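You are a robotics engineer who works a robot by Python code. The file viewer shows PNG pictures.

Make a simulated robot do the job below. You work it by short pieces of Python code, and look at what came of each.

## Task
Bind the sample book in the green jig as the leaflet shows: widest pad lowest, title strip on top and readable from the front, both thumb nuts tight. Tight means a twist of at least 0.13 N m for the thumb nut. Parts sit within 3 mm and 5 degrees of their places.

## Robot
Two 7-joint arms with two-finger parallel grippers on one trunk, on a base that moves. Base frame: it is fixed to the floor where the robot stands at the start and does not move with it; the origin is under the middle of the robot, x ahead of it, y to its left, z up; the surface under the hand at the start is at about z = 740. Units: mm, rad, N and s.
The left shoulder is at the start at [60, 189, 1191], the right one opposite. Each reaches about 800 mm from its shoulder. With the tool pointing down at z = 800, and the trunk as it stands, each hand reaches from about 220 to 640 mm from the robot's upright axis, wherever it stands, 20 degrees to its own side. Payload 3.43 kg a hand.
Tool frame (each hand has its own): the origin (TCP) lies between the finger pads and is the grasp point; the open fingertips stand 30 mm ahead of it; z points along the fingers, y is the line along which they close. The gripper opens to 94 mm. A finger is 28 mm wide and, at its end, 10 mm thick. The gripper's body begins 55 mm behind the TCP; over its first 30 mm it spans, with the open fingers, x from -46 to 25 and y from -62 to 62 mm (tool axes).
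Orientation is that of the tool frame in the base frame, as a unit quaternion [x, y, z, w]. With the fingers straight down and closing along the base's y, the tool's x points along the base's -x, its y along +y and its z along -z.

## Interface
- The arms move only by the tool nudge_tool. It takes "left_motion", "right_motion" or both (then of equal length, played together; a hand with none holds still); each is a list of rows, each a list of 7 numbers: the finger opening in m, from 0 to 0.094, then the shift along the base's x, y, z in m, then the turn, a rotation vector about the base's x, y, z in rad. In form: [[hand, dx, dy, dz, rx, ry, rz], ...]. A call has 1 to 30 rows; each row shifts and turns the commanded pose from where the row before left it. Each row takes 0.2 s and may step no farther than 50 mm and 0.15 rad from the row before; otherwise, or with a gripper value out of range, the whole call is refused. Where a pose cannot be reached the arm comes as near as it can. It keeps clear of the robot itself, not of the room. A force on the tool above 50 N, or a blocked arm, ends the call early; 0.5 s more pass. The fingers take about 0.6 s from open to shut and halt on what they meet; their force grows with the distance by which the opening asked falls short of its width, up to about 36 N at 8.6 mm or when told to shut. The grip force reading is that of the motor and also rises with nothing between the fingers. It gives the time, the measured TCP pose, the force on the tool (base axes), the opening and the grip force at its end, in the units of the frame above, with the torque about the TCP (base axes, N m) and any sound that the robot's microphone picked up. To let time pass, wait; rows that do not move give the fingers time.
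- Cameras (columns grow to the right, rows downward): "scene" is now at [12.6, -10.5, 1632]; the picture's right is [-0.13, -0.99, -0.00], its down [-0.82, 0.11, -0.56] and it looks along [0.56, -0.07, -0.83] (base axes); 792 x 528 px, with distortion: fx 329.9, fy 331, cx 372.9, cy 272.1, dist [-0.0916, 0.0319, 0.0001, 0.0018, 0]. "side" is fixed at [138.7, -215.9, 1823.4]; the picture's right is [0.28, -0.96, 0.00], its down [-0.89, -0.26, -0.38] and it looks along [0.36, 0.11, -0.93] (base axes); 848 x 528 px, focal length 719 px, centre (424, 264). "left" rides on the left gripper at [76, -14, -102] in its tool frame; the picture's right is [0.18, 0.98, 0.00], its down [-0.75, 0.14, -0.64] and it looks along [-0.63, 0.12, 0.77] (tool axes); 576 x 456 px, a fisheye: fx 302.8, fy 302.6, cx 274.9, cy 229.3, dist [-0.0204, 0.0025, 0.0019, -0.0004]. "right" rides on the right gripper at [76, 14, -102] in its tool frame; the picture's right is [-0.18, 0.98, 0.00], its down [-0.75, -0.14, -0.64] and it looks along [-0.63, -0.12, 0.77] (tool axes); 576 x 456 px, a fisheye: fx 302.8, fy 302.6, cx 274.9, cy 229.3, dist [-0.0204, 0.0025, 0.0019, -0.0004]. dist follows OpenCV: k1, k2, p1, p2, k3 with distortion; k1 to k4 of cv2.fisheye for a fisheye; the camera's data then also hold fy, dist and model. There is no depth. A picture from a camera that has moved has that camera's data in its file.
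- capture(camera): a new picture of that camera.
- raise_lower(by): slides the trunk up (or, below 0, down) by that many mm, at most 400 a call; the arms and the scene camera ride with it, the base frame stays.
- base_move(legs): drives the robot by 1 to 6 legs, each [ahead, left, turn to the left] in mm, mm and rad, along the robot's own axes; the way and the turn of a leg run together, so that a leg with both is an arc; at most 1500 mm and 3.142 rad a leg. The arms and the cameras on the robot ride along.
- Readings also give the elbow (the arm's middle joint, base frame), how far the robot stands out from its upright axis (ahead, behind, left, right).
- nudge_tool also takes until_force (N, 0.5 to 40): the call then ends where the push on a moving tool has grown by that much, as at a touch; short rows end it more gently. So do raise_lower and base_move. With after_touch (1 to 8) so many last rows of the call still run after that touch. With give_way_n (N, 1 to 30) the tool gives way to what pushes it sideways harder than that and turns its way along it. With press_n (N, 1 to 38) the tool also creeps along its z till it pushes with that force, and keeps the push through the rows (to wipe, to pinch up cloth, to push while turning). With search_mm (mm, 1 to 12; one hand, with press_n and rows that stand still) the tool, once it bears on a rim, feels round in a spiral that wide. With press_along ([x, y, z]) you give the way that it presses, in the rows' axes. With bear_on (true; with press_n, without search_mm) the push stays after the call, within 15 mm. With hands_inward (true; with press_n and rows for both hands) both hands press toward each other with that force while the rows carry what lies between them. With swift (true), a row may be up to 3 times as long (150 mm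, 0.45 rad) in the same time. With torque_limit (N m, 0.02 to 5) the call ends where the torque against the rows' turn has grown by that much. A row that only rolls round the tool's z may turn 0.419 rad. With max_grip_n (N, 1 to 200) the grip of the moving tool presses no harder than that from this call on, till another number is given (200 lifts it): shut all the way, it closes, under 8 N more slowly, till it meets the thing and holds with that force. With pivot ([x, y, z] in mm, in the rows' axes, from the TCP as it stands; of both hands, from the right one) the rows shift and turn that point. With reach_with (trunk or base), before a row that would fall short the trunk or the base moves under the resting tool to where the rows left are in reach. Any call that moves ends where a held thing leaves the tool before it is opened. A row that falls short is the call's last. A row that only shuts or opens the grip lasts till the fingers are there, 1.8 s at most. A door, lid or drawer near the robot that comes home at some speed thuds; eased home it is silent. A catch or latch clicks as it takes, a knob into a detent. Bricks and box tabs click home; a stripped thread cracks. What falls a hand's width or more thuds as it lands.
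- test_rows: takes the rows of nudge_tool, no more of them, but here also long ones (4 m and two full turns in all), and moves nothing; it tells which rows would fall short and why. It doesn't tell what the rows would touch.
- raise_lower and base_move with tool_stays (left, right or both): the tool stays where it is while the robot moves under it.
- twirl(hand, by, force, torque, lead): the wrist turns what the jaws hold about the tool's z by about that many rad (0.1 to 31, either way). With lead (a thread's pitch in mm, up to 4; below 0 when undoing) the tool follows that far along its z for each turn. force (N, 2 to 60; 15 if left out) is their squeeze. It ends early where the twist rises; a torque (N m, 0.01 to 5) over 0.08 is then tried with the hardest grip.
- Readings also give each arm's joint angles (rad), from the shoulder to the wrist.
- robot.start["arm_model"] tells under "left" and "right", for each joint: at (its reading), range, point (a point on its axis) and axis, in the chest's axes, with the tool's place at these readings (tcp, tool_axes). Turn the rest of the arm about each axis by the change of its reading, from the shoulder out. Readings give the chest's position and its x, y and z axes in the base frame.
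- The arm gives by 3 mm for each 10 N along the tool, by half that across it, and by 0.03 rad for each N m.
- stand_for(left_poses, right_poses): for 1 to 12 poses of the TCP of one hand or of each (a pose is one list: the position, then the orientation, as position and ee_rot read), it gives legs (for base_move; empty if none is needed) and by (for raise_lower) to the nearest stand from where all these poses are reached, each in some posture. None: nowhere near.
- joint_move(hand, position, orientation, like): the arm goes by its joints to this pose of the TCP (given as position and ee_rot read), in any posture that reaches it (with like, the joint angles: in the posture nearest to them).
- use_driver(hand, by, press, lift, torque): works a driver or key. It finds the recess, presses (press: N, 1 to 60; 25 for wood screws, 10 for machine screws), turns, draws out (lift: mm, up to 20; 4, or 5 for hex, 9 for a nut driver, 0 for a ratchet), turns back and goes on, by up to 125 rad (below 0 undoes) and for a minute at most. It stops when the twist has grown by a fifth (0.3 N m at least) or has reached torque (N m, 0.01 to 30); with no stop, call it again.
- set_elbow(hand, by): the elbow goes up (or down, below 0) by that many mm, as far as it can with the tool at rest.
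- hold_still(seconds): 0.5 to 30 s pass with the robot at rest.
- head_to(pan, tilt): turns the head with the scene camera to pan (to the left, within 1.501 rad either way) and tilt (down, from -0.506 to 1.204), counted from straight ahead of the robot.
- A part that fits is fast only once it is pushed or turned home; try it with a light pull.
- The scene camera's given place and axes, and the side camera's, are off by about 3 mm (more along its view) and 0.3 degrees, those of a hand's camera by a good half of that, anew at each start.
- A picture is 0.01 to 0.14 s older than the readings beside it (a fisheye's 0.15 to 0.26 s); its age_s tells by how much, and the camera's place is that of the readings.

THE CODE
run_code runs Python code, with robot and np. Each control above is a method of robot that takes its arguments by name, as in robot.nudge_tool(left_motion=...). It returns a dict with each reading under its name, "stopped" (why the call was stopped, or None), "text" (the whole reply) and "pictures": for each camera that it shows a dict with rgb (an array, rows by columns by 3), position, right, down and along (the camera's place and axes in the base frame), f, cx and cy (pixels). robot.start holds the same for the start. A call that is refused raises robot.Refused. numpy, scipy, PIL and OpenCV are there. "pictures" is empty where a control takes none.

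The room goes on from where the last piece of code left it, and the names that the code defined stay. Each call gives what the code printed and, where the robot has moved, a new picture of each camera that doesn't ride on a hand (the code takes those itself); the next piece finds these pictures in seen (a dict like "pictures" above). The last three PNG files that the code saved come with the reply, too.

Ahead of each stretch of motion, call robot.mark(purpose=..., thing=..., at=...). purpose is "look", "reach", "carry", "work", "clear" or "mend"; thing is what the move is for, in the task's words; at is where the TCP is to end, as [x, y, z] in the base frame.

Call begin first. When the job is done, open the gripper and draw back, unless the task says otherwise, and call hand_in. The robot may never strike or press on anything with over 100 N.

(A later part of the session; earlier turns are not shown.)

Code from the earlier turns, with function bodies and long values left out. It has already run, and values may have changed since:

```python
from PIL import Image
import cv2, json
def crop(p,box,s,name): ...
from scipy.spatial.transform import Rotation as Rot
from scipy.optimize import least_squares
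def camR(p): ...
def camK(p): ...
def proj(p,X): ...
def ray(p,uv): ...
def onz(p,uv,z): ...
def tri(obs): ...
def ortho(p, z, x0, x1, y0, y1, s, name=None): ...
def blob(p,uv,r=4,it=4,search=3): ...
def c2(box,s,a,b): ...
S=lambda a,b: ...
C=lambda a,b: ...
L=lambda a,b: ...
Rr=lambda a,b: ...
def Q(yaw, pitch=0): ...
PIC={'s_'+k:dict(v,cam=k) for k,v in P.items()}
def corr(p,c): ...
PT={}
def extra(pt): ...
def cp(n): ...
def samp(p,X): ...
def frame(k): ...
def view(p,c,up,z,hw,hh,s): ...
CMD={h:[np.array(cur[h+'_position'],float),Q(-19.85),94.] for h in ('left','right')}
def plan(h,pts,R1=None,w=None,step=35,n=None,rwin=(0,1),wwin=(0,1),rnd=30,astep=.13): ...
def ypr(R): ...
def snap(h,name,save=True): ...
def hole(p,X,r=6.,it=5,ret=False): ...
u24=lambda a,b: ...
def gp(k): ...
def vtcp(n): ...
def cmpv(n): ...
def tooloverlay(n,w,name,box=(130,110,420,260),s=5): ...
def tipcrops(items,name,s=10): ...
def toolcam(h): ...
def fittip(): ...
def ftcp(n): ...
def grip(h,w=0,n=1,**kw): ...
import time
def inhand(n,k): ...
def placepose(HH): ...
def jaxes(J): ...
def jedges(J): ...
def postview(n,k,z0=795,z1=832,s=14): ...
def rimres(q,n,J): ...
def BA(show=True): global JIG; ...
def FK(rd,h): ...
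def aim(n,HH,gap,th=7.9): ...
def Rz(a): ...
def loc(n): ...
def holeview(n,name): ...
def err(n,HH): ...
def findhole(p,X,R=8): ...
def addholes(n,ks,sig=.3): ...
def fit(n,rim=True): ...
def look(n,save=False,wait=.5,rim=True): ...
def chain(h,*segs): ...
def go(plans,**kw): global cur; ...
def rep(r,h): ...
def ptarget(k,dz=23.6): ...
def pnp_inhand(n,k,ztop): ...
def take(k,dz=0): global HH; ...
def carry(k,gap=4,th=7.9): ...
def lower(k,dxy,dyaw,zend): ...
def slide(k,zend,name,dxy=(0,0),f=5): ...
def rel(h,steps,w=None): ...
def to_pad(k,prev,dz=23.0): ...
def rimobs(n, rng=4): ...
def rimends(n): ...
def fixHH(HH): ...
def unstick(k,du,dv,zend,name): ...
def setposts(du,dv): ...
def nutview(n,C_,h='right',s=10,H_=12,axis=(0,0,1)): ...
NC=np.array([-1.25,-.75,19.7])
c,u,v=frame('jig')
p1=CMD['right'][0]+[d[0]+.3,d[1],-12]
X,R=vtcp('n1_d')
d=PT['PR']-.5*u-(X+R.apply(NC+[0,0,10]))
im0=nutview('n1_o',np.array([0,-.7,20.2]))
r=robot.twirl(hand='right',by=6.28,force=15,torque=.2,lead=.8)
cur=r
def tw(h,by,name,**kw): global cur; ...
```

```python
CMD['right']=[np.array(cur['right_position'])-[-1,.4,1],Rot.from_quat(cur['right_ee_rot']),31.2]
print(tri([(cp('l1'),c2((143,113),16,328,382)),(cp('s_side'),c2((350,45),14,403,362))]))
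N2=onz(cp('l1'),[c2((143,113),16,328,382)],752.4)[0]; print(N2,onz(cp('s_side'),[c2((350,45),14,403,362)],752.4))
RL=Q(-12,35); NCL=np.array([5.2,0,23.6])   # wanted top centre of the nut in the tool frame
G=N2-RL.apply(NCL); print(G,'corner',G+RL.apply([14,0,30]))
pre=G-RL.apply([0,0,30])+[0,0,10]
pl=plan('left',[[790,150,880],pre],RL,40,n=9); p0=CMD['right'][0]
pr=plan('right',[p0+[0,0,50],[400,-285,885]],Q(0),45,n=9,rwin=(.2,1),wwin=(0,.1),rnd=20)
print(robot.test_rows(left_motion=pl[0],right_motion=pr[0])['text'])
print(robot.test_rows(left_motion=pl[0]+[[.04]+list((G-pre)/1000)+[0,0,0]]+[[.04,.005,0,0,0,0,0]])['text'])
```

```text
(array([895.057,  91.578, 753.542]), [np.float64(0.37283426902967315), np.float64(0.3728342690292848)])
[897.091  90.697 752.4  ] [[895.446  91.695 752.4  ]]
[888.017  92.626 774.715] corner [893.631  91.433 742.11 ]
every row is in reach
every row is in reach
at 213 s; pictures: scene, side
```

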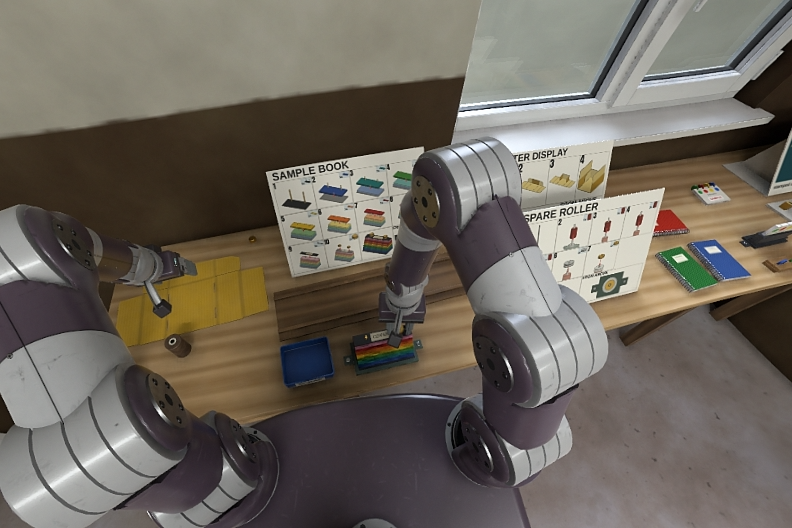

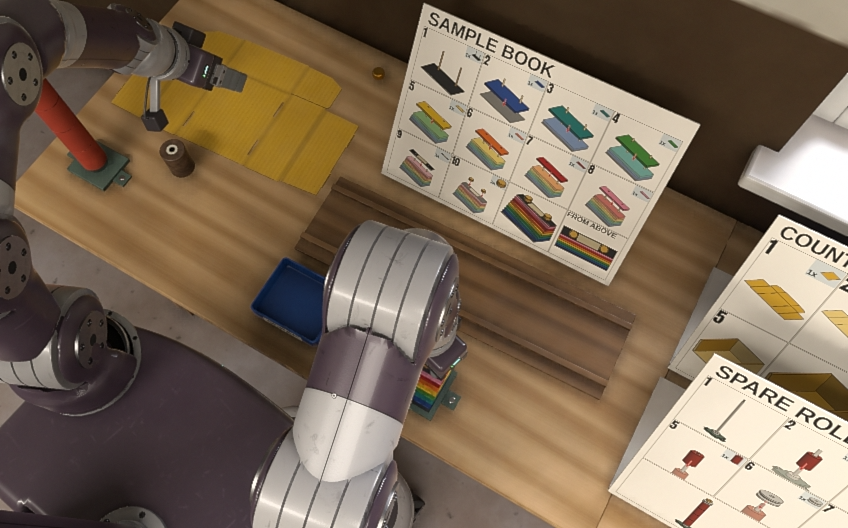

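```python
robot.mark(purpose='reach',thing='second thumb nut',at=[float(a) for a in G])
go({'left':pl,'right':pr}); time.sleep(.5); snap('left','n2_a'); cmpv('n2_a'); snap('right','rp'); cmpv('rp')
X,R=vtcp('n2_a'); Cn=R.inv().apply(N2-X); print(Cn)
Image.fromarray(nutview('n2_a',Cn,'left',axis=R.inv().apply([0,0,-1]))).save('a.png')
```

```text
left t 215.7 stop None pos [869.   96.4 812.3] cmd [871.2  96.2 809.3] ypr [-12.04 -34.75   0.04] F [-0.3, 0.3, -0.2] T [0.0, -0.01, -0.03] w 40.1 g 0.1 chest 1102.0
right t 215.7 stop None pos [ 400.4 -286.6  885. ] cmd [ 400. -285.  885.] ypr [ 0.   -0.23  0.  ] F [1.1, -0.5, -0.4] T [-0.02, -0.02, 0.01] w 45.4 g 0.1 chest 1102.0
n2_a vis [870.58  96.7  811.15] [-12.03 -34.83   0.01] vis-cmd [-0.61  0.49  1.86] [-0.03  0.17  0.01] read-cmd [-2.19  0.2   3.01] [-0.04  0.25  0.04]
rp vis [ 399.56 -285.25  883.81] [ 0.03 -0.14 -0.01] vis-cmd [-0.44 -0.25 -1.19] [ 0.03 -0.14 -0.01] read-cmd [ 0.4 -1.6  0. ] [ 0.   -0.23  0.  ]
[11.238 -0.355 63.746]
n2_a (237, 86)
at 216 s; pictures: scene, side, n2_a.png, rp.png, a.png
```

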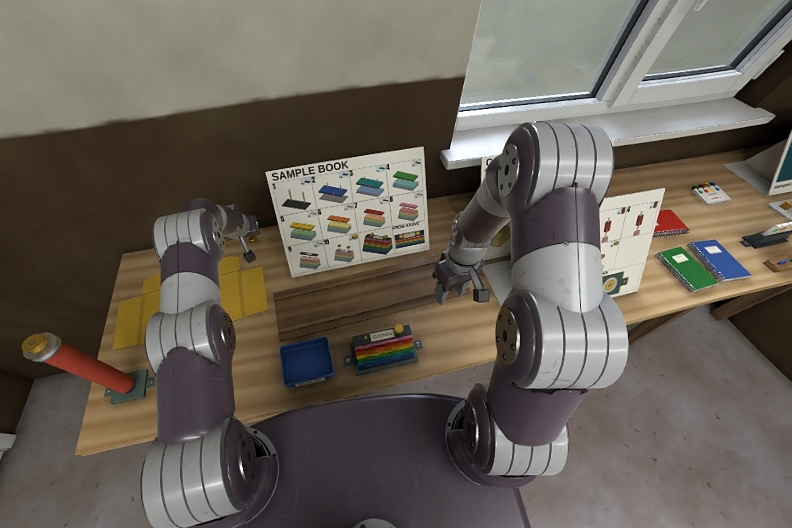

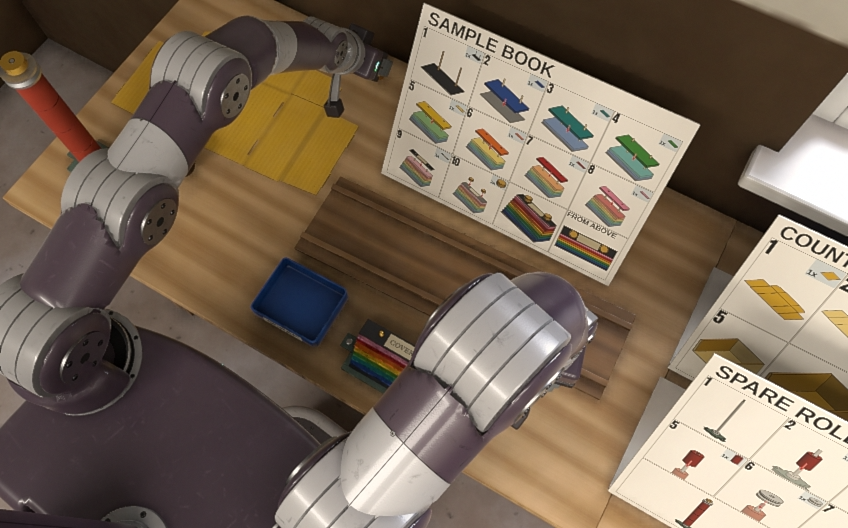

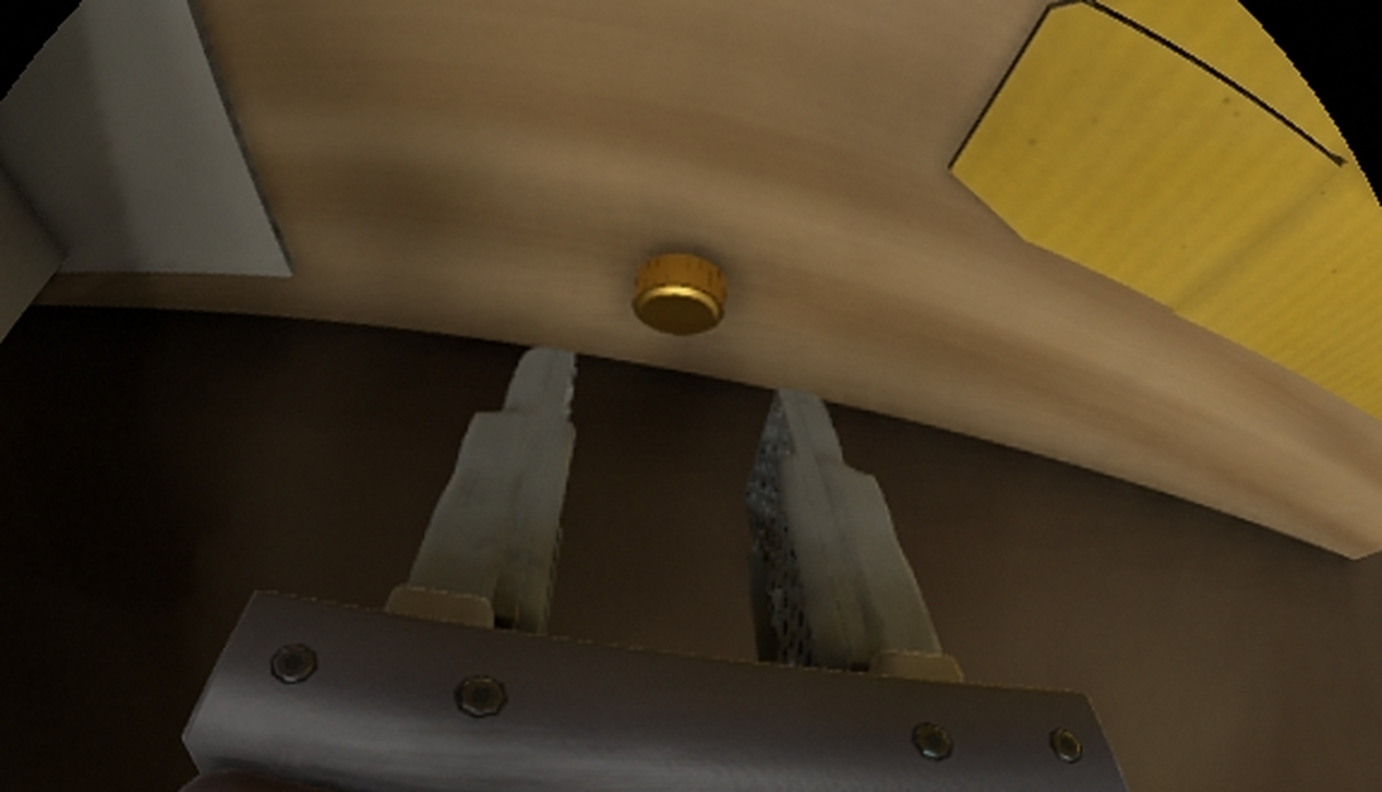

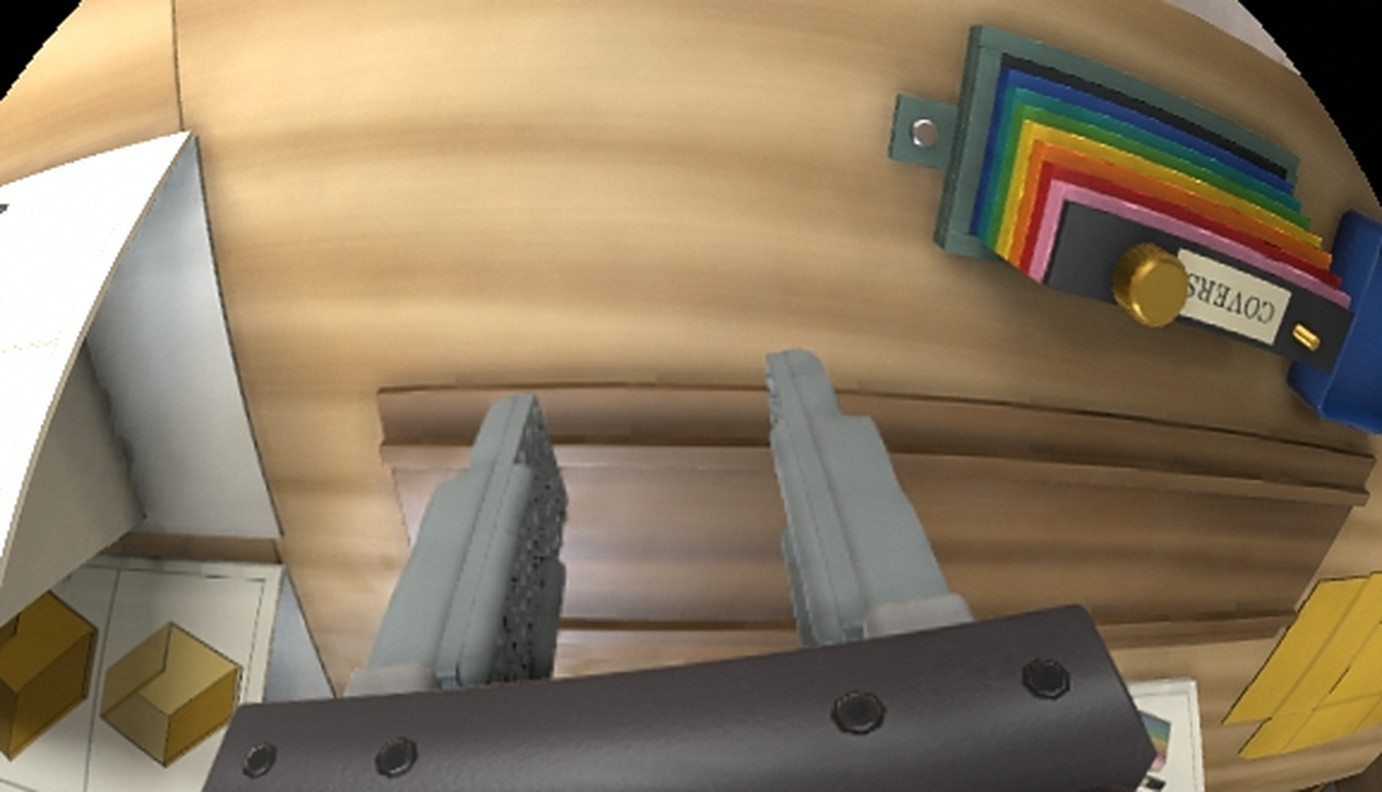

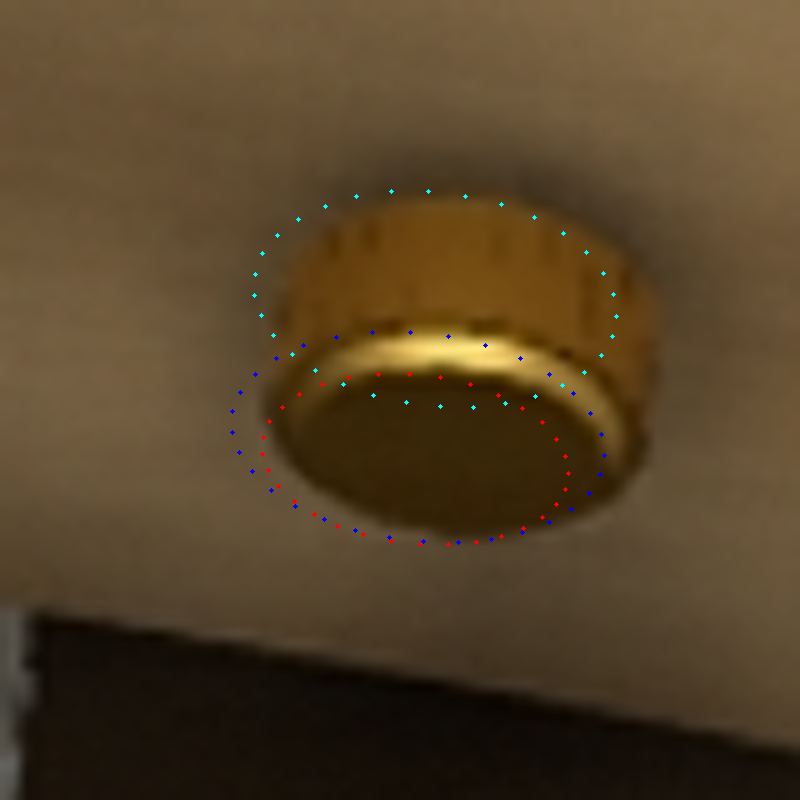

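```python
tipcrops([('b_left',94+2.2),('l1',70.2+2.2),('n2_a',40.1+2.2)],'a.png')
im=Image.open('a.png'); Image.fromarray(np.clip(np.array(im)*1.5,0,255).astype(np.uint8)).save('a.png')
t=tri([(cp('n2_a'),c2((237,86),10,452,456)),(cp('l1'),c2((143,113),16,328,382)),(cp('s_side'),c2((350,45),14,403,362))]); print(t)
print(onz(cp('n2_a'),[c2((237,86),10,452,456)],752.4))
print('card',tri([(cp('n2_a'),u24(949,167)),(cp('l1'),u24(464,260))]),'plate',tri([(cp('n2_a'),u24(293,275)),(cp('l1'),u24(248,314))]))
```

```text
b_left -1 (np.int64(162), np.int64(131))
l1 -1 (np.int64(185), np.int64(134))
n2_a -1 (np.int64(214), np.int64(138))
b_left 1 (np.int64(343), np.int64(160))
l1 1 (np.int64(322), np.int64(156))
n2_a 1 (np.int64(295), np.int64(151))
(array([895.074,  92.109, 753.379]), [np.float64(0.9714022016300874), np.float64(0.5850994708931655), np.float64(0.6868864083509904)])
[[896.205  92.942 752.4  ]]
card (array([846.297, 147.766, 743.816]), [np.float64(0.5170254177545212), np.float64(0.5170254177544336)]) plate (array([826.73 ,  39.159, 792.596]), [np.float64(0.7696458336965921), np.float64(0.7696458336966573)])
at 216 s; pictures: a.png
```

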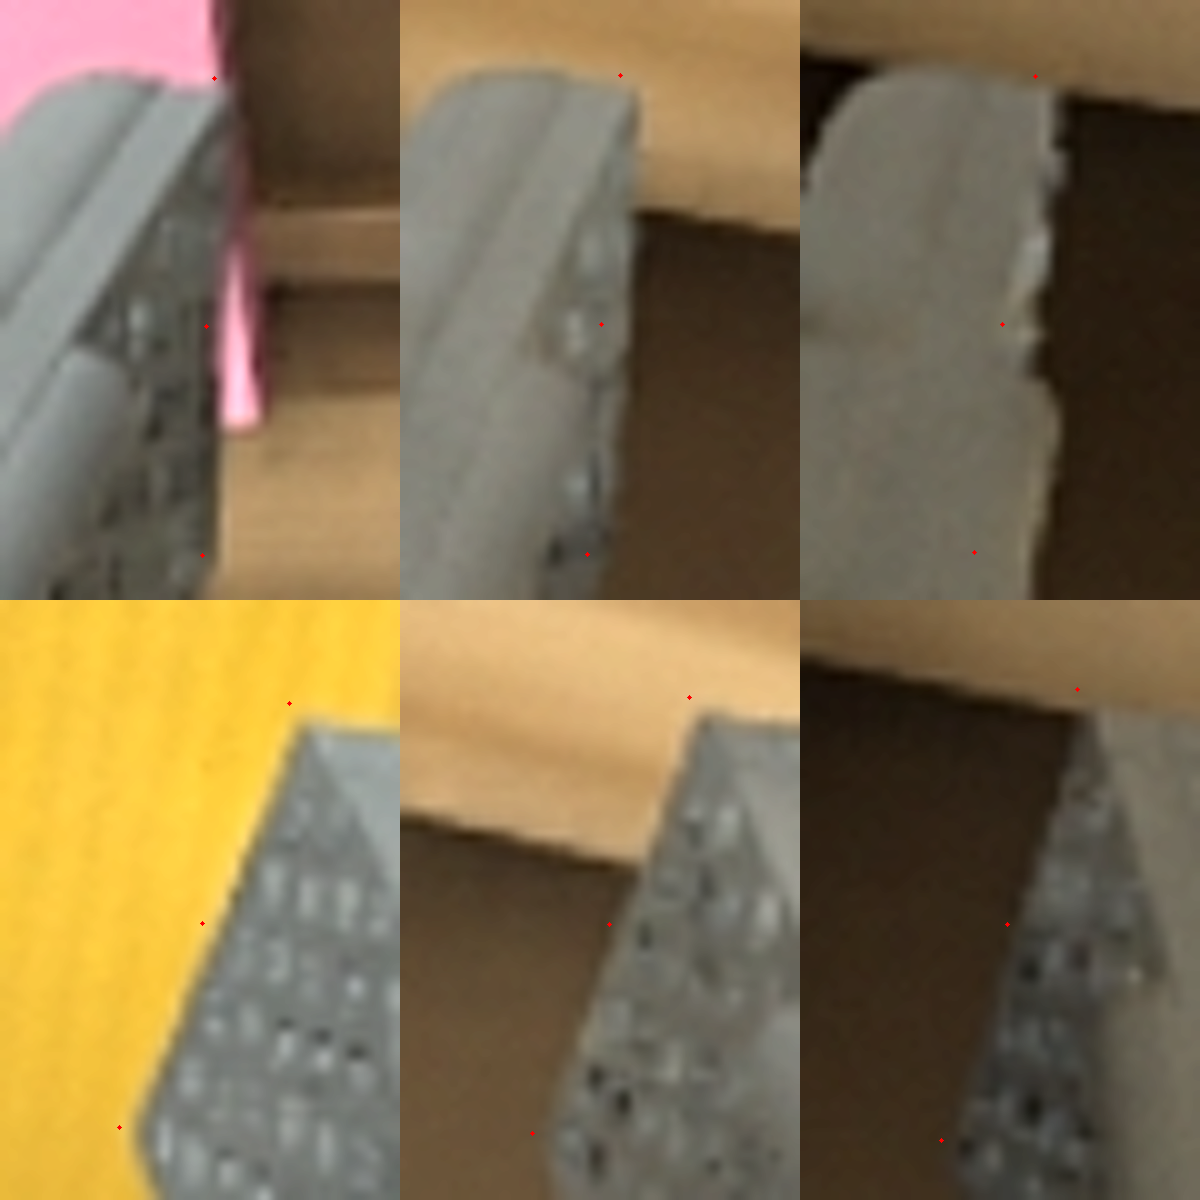

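```python
FOL=np.array([-.55,.85,-.4]); N2=onz(cp('n2_a'),[c2((237,86),10,452,456)],752.9)[0]
X,R=vtcp('n2_a'); d=N2-R.apply(NCL+FOL)+[0,0,.6]-X; print(d)
p1=CMD['left'][0]+d
go({'left':plan('left',p1+[-2,.4,9],step=15)})
time.sleep(.4); snap('left','n2_b',False); cmpv('n2_b')
X,R=vtcp('n2_b'); Cn=R.inv().apply(N2-X); AX=R.inv().apply([0,0,-1]); print(Cn)
Image.fromarray(nutview('n2_b',Cn,'left',axis=AX)).save('a.png')
```

```text
[ 15.493  -2.548 -35.946]
left t 216.7 stop None pos [884.3  93.6 784.5] cmd [884.7  94.1 782.3] ypr [-12.18 -34.75   0.08] F [-0.1, -0.4, 0.1] T [0.02, 0.0, 0.0] w 40.1 g 0.1 chest 1102.0
n2_b vis [885.28  94.17 783.81] [-11.94 -34.81   0.01] vis-cmd [0.6  0.12 1.46] [0.06 0.19 0.01] read-cmd [-0.38 -0.46  2.16] [-0.18  0.25  0.08]
[ 9.257  0.973 31.205]
n2_b (240, 114)
at 217 s; pictures: scene, side, a.png
```

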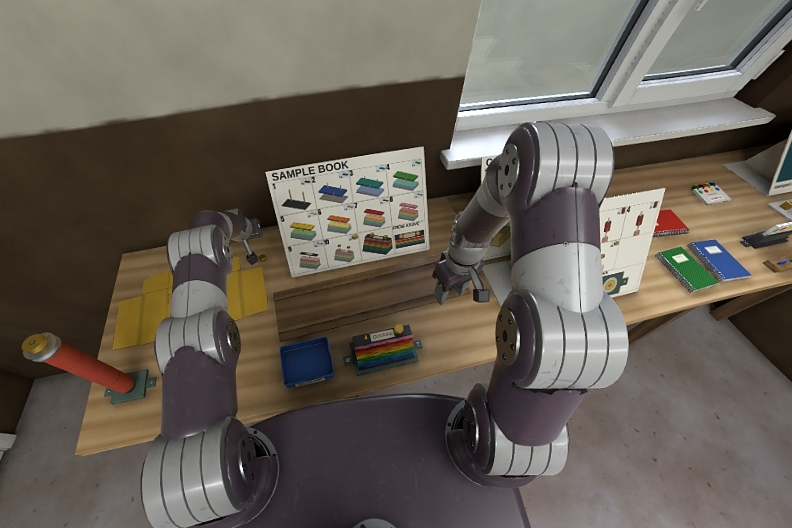

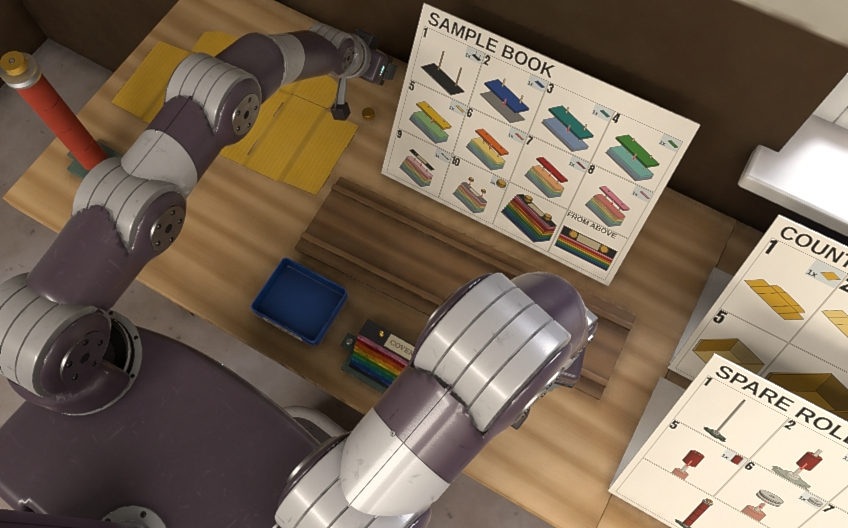

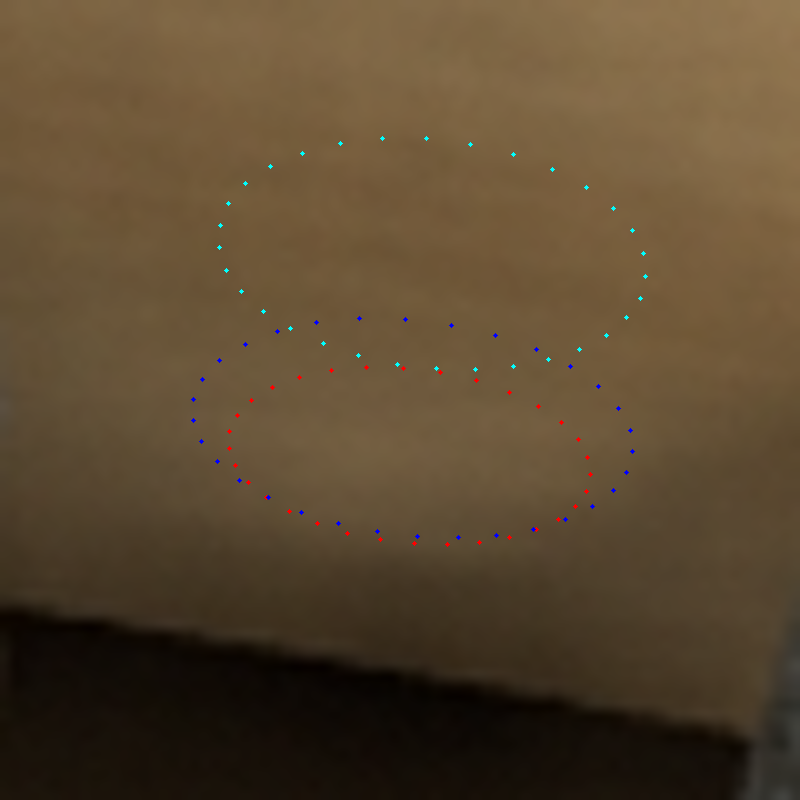

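```python
snap('left','n2_c'); snap('side','sd2',False); print(np.abs(cv2.GaussianBlur(PIC['n2_c']['rgb'].astype(float)-PIC['n2_b']['rgb'],(0,0),1)).max())
crop(PIC['sd2'],(338,83,398,143),14,'a.png'); crop(PIC['n2_b'],(0,0,576,330),2,'b.png'); print(cur['text'][-300:])
print(onz(cp('sd2'),[(368,111.5)],752.6),cp('n2_c')['position'])
```

```text
10.39356601378431
7, -2.967]
trunk travel left (down, up): [-673.0, 317.0]
robot x, y, heading: [113.5, 72.0, -0.347]
stands out: [749.0, 265.0, 328.0, 293.0]
chest position: [115.7, 70.4, 1102.0]
chest axes: [[0.9408, -0.339, -0.0025], [0.339, 0.9408, -0.0002], [0.0024, -0.0007, 1.0]]
head pan, tilt: [-0.127, 0.974]
[[807.014  82.797 752.6  ]] [763.723 105.589 825.908]
at 217 s; pictures: n2_c.png, a.png, b.png
```

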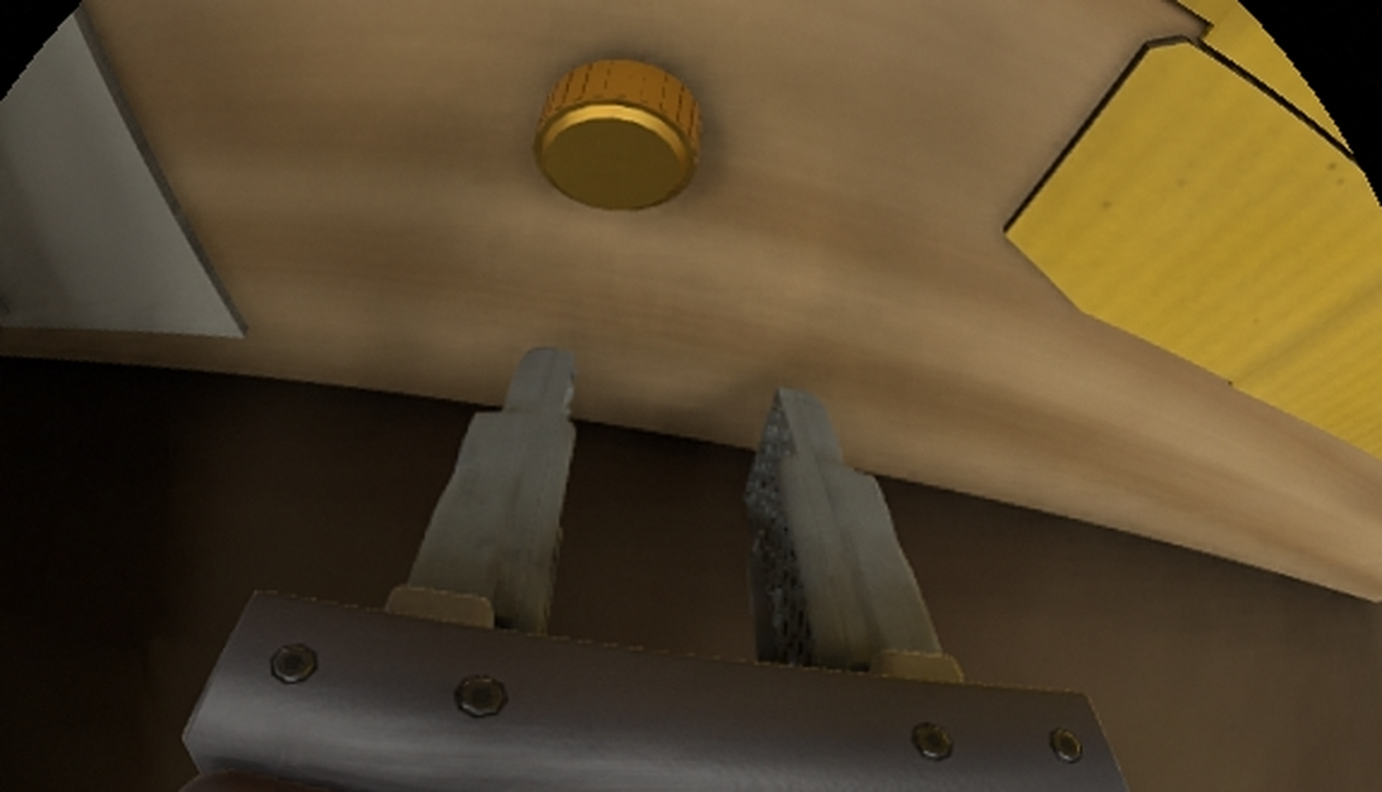

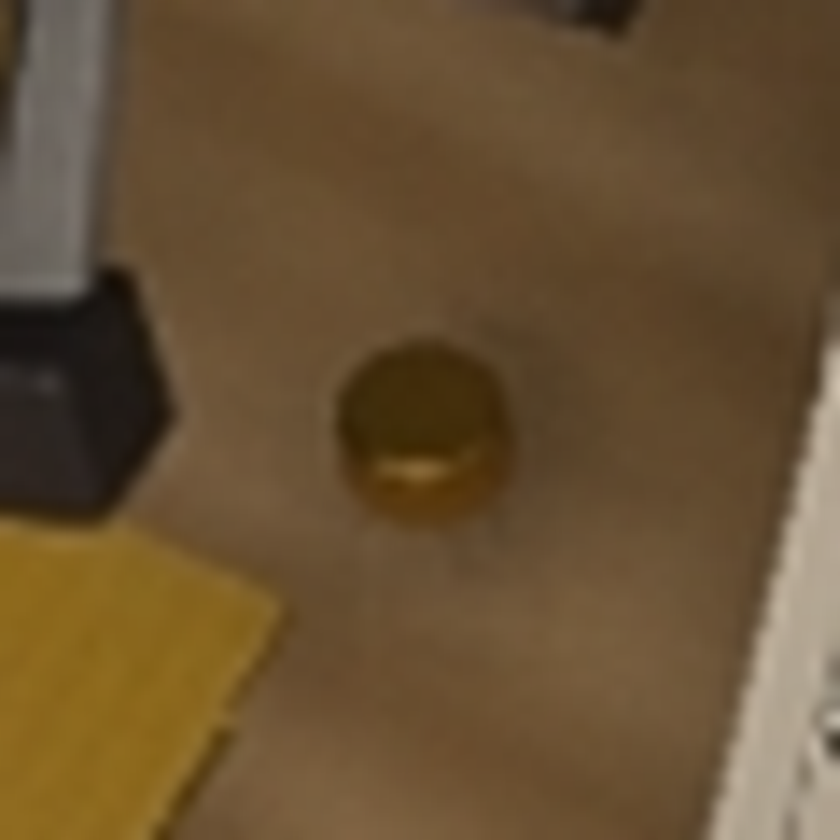

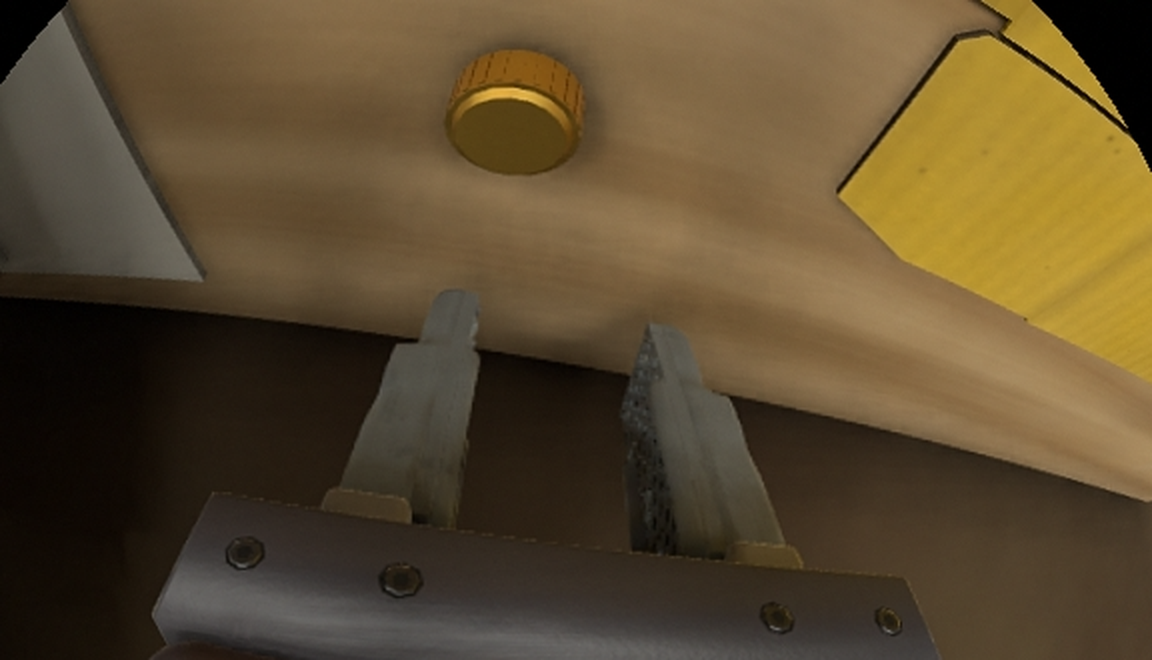

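```python
t=tri([(cp('n2_c'),u24(615,163)),(cp('sd2'),c2((338,83),14,422,397))]); print(t)
N2=onz(cp('n2_c'),[u24(615,163)],752.7)[0]; print(N2)
bl=tri([(cp('l1'),u24(167,84)),(cp('b_left'),c2((0,0),2,537,393)),(cp('s_side'),c2((370,0),4,46,692))]); tl=tri([(cp('l1'),u24(87,703)),(cp('s_side'),c2((370,0),4,216,12))]); print(bl,tl)
d=tl[0]-bl[0]; d[2]=0; d/=np.linalg.norm(d); print(np.degrees(np.arctan2(d[1],d[0])),np.cross(d,N2-bl[0])[2])
X,R=vtcp('n2_c'); Image.fromarray(nutview('n2_c',R.inv().apply(N2-X),'left',axis=R.inv().apply([0,0,-1]))).save('a.png')
LOFF=np.array([-.3,.3,1.8])
for pitch in (0,4,6,8,10,12):
    RL=Q(-14,pitch); G=N2-RL.apply(np.array([0,0,21.8])+FOL)-LOFF
    pl=plan('left',[CMD['left'][0]+[-18,0,27],G+[0,0,28],G],RL,40); print(pitch,G,robot.test_rows(left_motion=pl[0])['text'][:150])
```

```text
(array([812.699,  86.96 , 761.592]), [np.float64(9.724554042220676), np.float64(9.724554042220719)])
[833.16   87.675 752.7  ]
(array([701.179,  26.725, 744.58 ]), [np.float64(0.7948522134706646), np.float64(1.1489243450943196), np.float64(0.6539370571598643)]) (array([ 847.046,   -8.28 , 1005.159]), [np.float64(0.15632128344195384), np.float64(0.15632128344198298)])
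-13.49461393527198 90.06510366380527
n2_c (215, 22)
0 [832.72   86.683 772.3  ] left hand would fall short: row 5, 6 (row 5: joint 6 at its end (1 is at the shoulder); short by 17.0 mm and 0.122 rad; no clear posture reaches the l
4 [831.273  87.044 772.21 ] left hand would fall short: row 5, 6 (row 5: joint 6 at its end (1 is at the shoulder); short by 7.0 mm and 0.035 rad; no clear posture reaches the la
6 [830.553  87.224 772.125] left hand would fall short: row 5 (row 5: joint 6 at its end (1 is at the shoulder); short by 10.0 mm and 0.052 rad; no clear posture reaches the last
8 [829.836  87.402 772.015] left hand would fall short: row 5 (row 5: joint 6 at its end (1 is at the shoulder); short by 4.0 mm and 0.017 rad; no clear posture reaches the last 
10 [829.123  87.58  771.879] every row is in reach
12 [828.415  87.757 771.718] every row is in reach
at 217 s; pictures: scene, side, a.png
```

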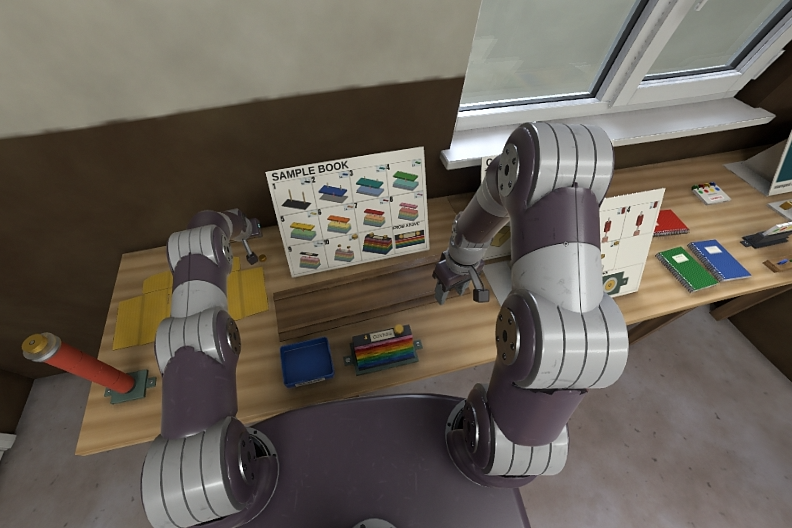

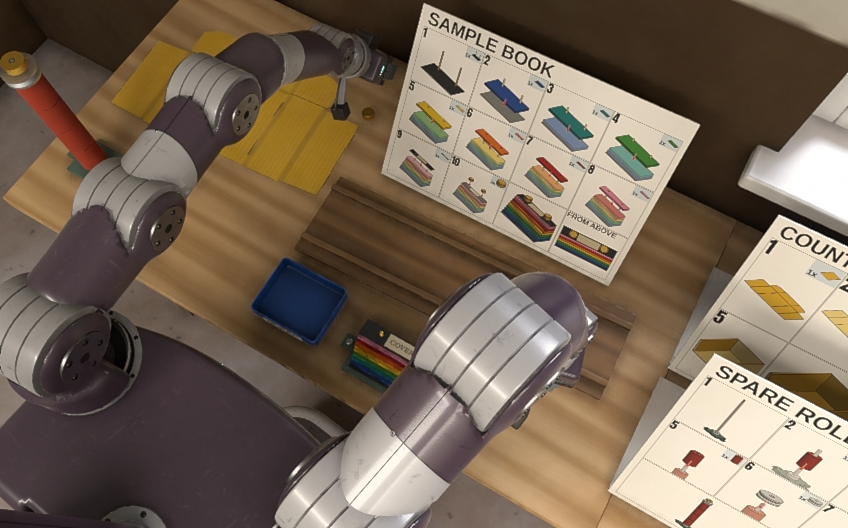

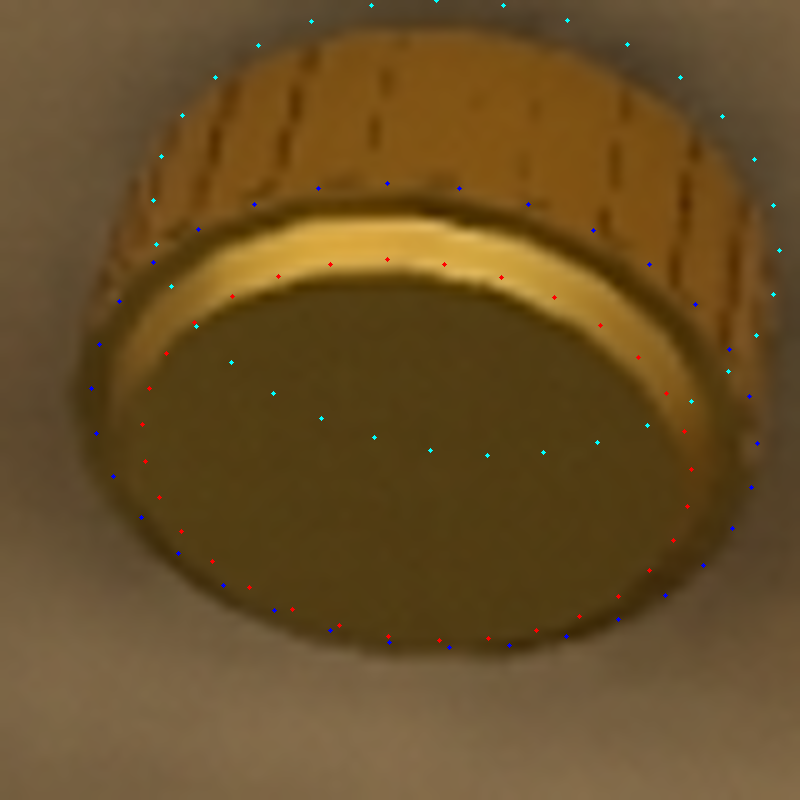

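```python
cur=robot.hold_still(seconds=1.0); rep(cur,'left')
snap('left','n2_c'); snap('side','sd2',False); cmpv('n2_c')
crop(PIC['sd2'],(328,83,408,163),10,'a.png')
```

```text
left t 217.8 stop None pos [884.   93.7 784.5] cmd [884.7  94.1 782.3] ypr [-12.18 -34.75   0.08] F [0.3, -0.1, -0.6] T [0.0, 0.02, 0.03] w 40.1 g 0.2 chest 1102.0
n2_c vis [885.31  94.16 783.78] [-11.95 -34.84   0.02] vis-cmd [0.63 0.1  1.44] [0.05 0.16 0.02] read-cmd [-0.68 -0.36  2.16] [-0.18  0.25  0.08]
at 218 s; pictures: scene, side, n2_c.png, a.png
```

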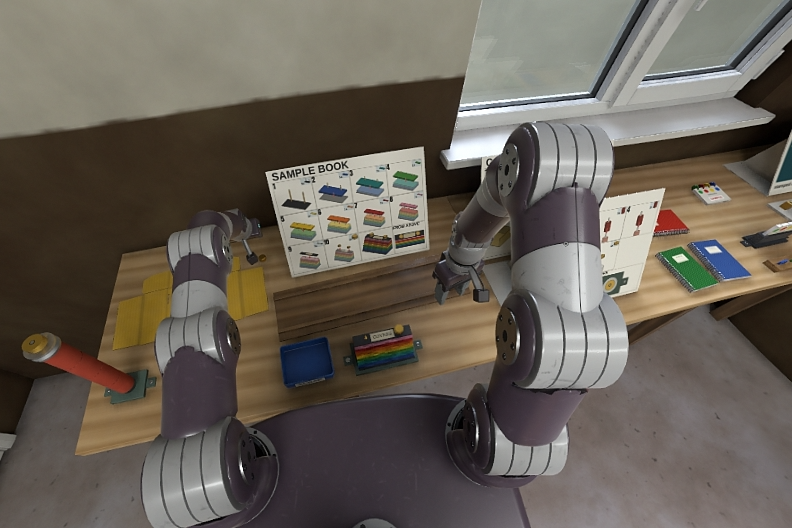

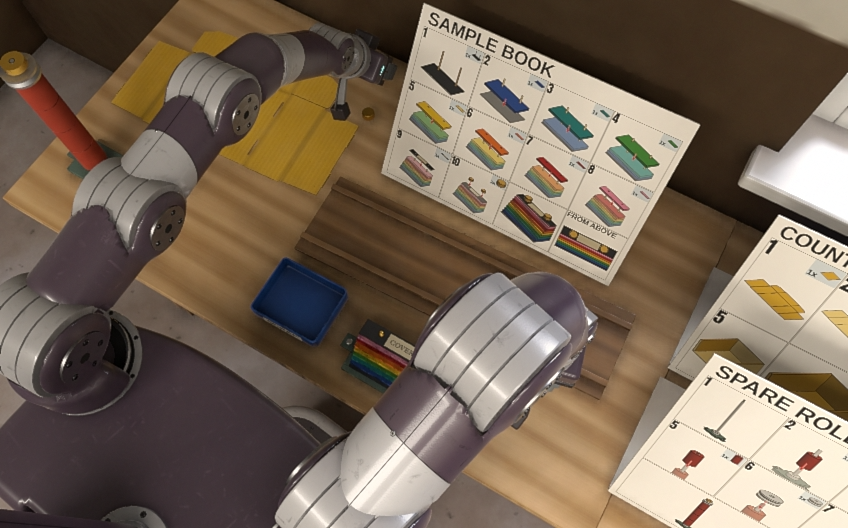

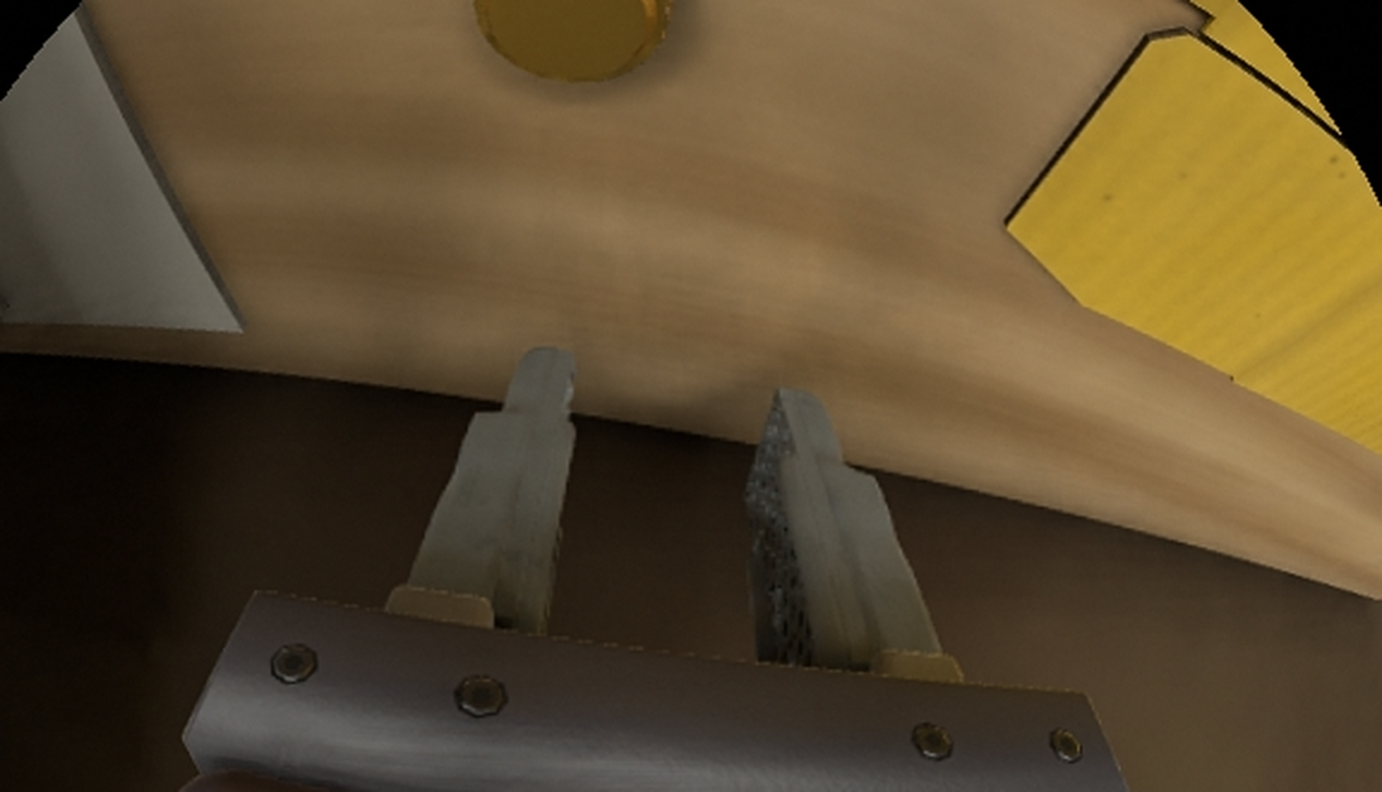

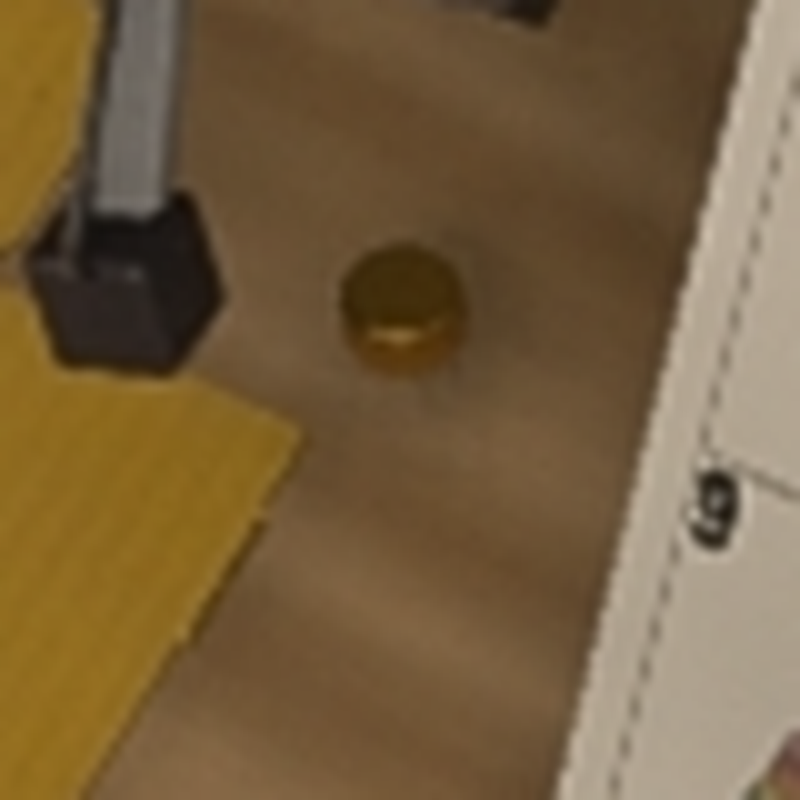

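```python
e=onz(cp('n2_c'),[u24(476,5),u24(505,56),u24(575,81),u24(640,61),u24(669,10)],751.2)
s=least_squares(lambda c:np.linalg.norm(e[:,:2]-c,axis=1)-11,[807,83]); print(s.x,s.fun,onz(cp('sd2'),[c2((328,83),10,402,287)],752.6))
N2=np.r_[s.x,752.6]
for pitch in (0,2,4,6):
    RL=Q(-14,pitch); G=N2-RL.apply(np.array([0,0,21.3])+FOL)-LOFF
    pl=plan('left',[CMD['left'][0]+[-18,0,27],G+[3,0,24]],RL,40); print(pitch,G,robot.test_rows(left_motion=pl[0]+[[.04,0,0,-.024,0,0,0]])['text'][:200])
```

```text
[808.364  84.9  ] [ 0.044  0.023  0.109 -0.159  0.18 ] [[807.387  83.377 752.6  ]]
0 [807.925  83.909 771.7  ] left hand would fall short: row 5, 6 (row 5: joint 6 at its end (1 is at the shoulder); short by 14.0 mm and 0.105 rad; no clear posture reaches the last pose from here; it does with the base 100.0 mm
2 [807.218  84.085 771.668] left hand would fall short: row 5, 6 (row 5: joint 6 at its end (1 is at the shoulder); short by 6.0 mm and 0.052 rad; no clear posture reaches the last pose from here; it does with the base 100.0 mm 
4 [806.512  84.261 771.611] left hand would fall short: row 6 (row 6: joint 6 at its end (1 is at the shoulder); short by 5.0 mm and 0.035 rad; no clear posture reaches the last pose from here; it does with the base 100.0 mm ahe
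6 [805.808  84.437 771.528] every row is in reach
at 218 s; pictures: scene, side
```

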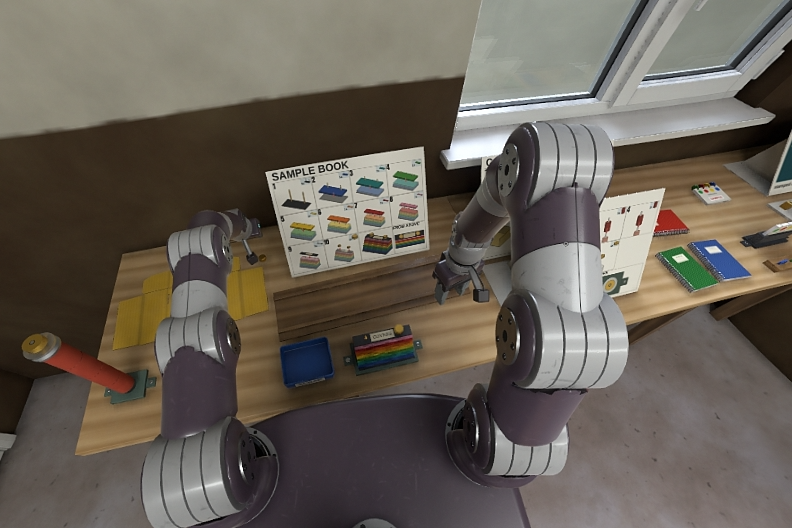

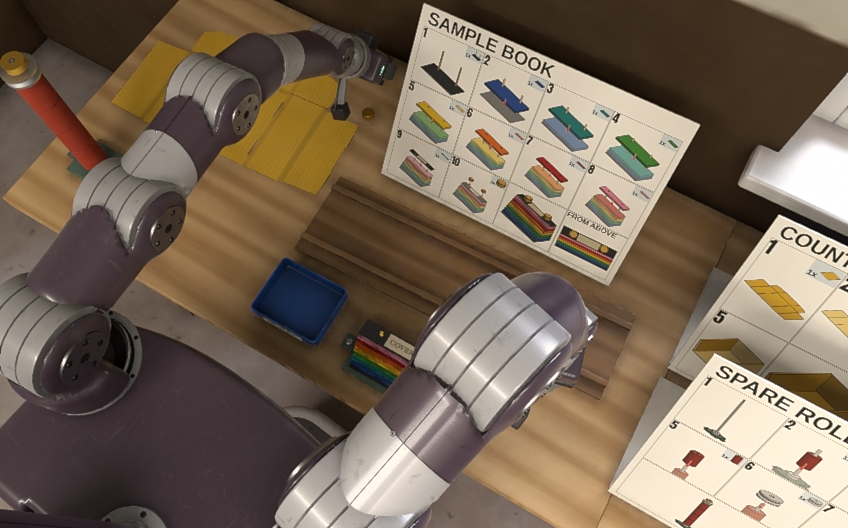

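```python
RL=Q(-14,9); NCL=np.array([.8,0,22.]); G=N2-RL.apply(NCL+FOL)-LOFF
pl=plan('left',[CMD['left'][0]+[-25,2,25],G+[0,0,20]],RL,40,step=25,astep=.1); print(len(pl[0]),robot.test_rows(left_motion=pl[0]+[[.04,0,0,-.021,0,0,0]])['text'][:200])
robot.mark(purpose='reach',thing='second thumb nut',at=[float(a) for a in G])
go({'left':pl}); time.sleep(.8); snap('left','n2_d'); cmpv('n2_d'); print(cur['left_joint angles'])
X,R=vtcp('n2_d'); Cn=R.inv().apply(N2-X); AX=R.inv().apply([0,0,-1]); print(Cn)
Image.fromarray(nutview('n2_d',Cn,'left',axis=AX)).save('a.png')
```

```text
6 every row is in reach
left t 220.0 stop None pos [806.   84.5 793. ] cmd [805.4  84.5 792.2] ypr [-13.84  -8.86   0.27] F [-0.9, 0.7, 0.5] T [-0.01, 0.02, -0.01] w 40.1 g 0.1 chest 1102.0
n2_d vis [804.29  84.43 790.4 ] [-13.79  -8.94   0.32] vis-cmd [-1.13 -0.1  -1.77] [0.21 0.06 0.32] read-cmd [ 0.58 -0.03  0.83] [0.16 0.14 0.27]
[0.096, 1.452, -0.185, 0.958, -0.007, 0.757, 0.014]
[ 2.077  1.217 37.946]
n2_d (238, 120)
at 220 s; pictures: scene, side, n2_d.png, a.png
```

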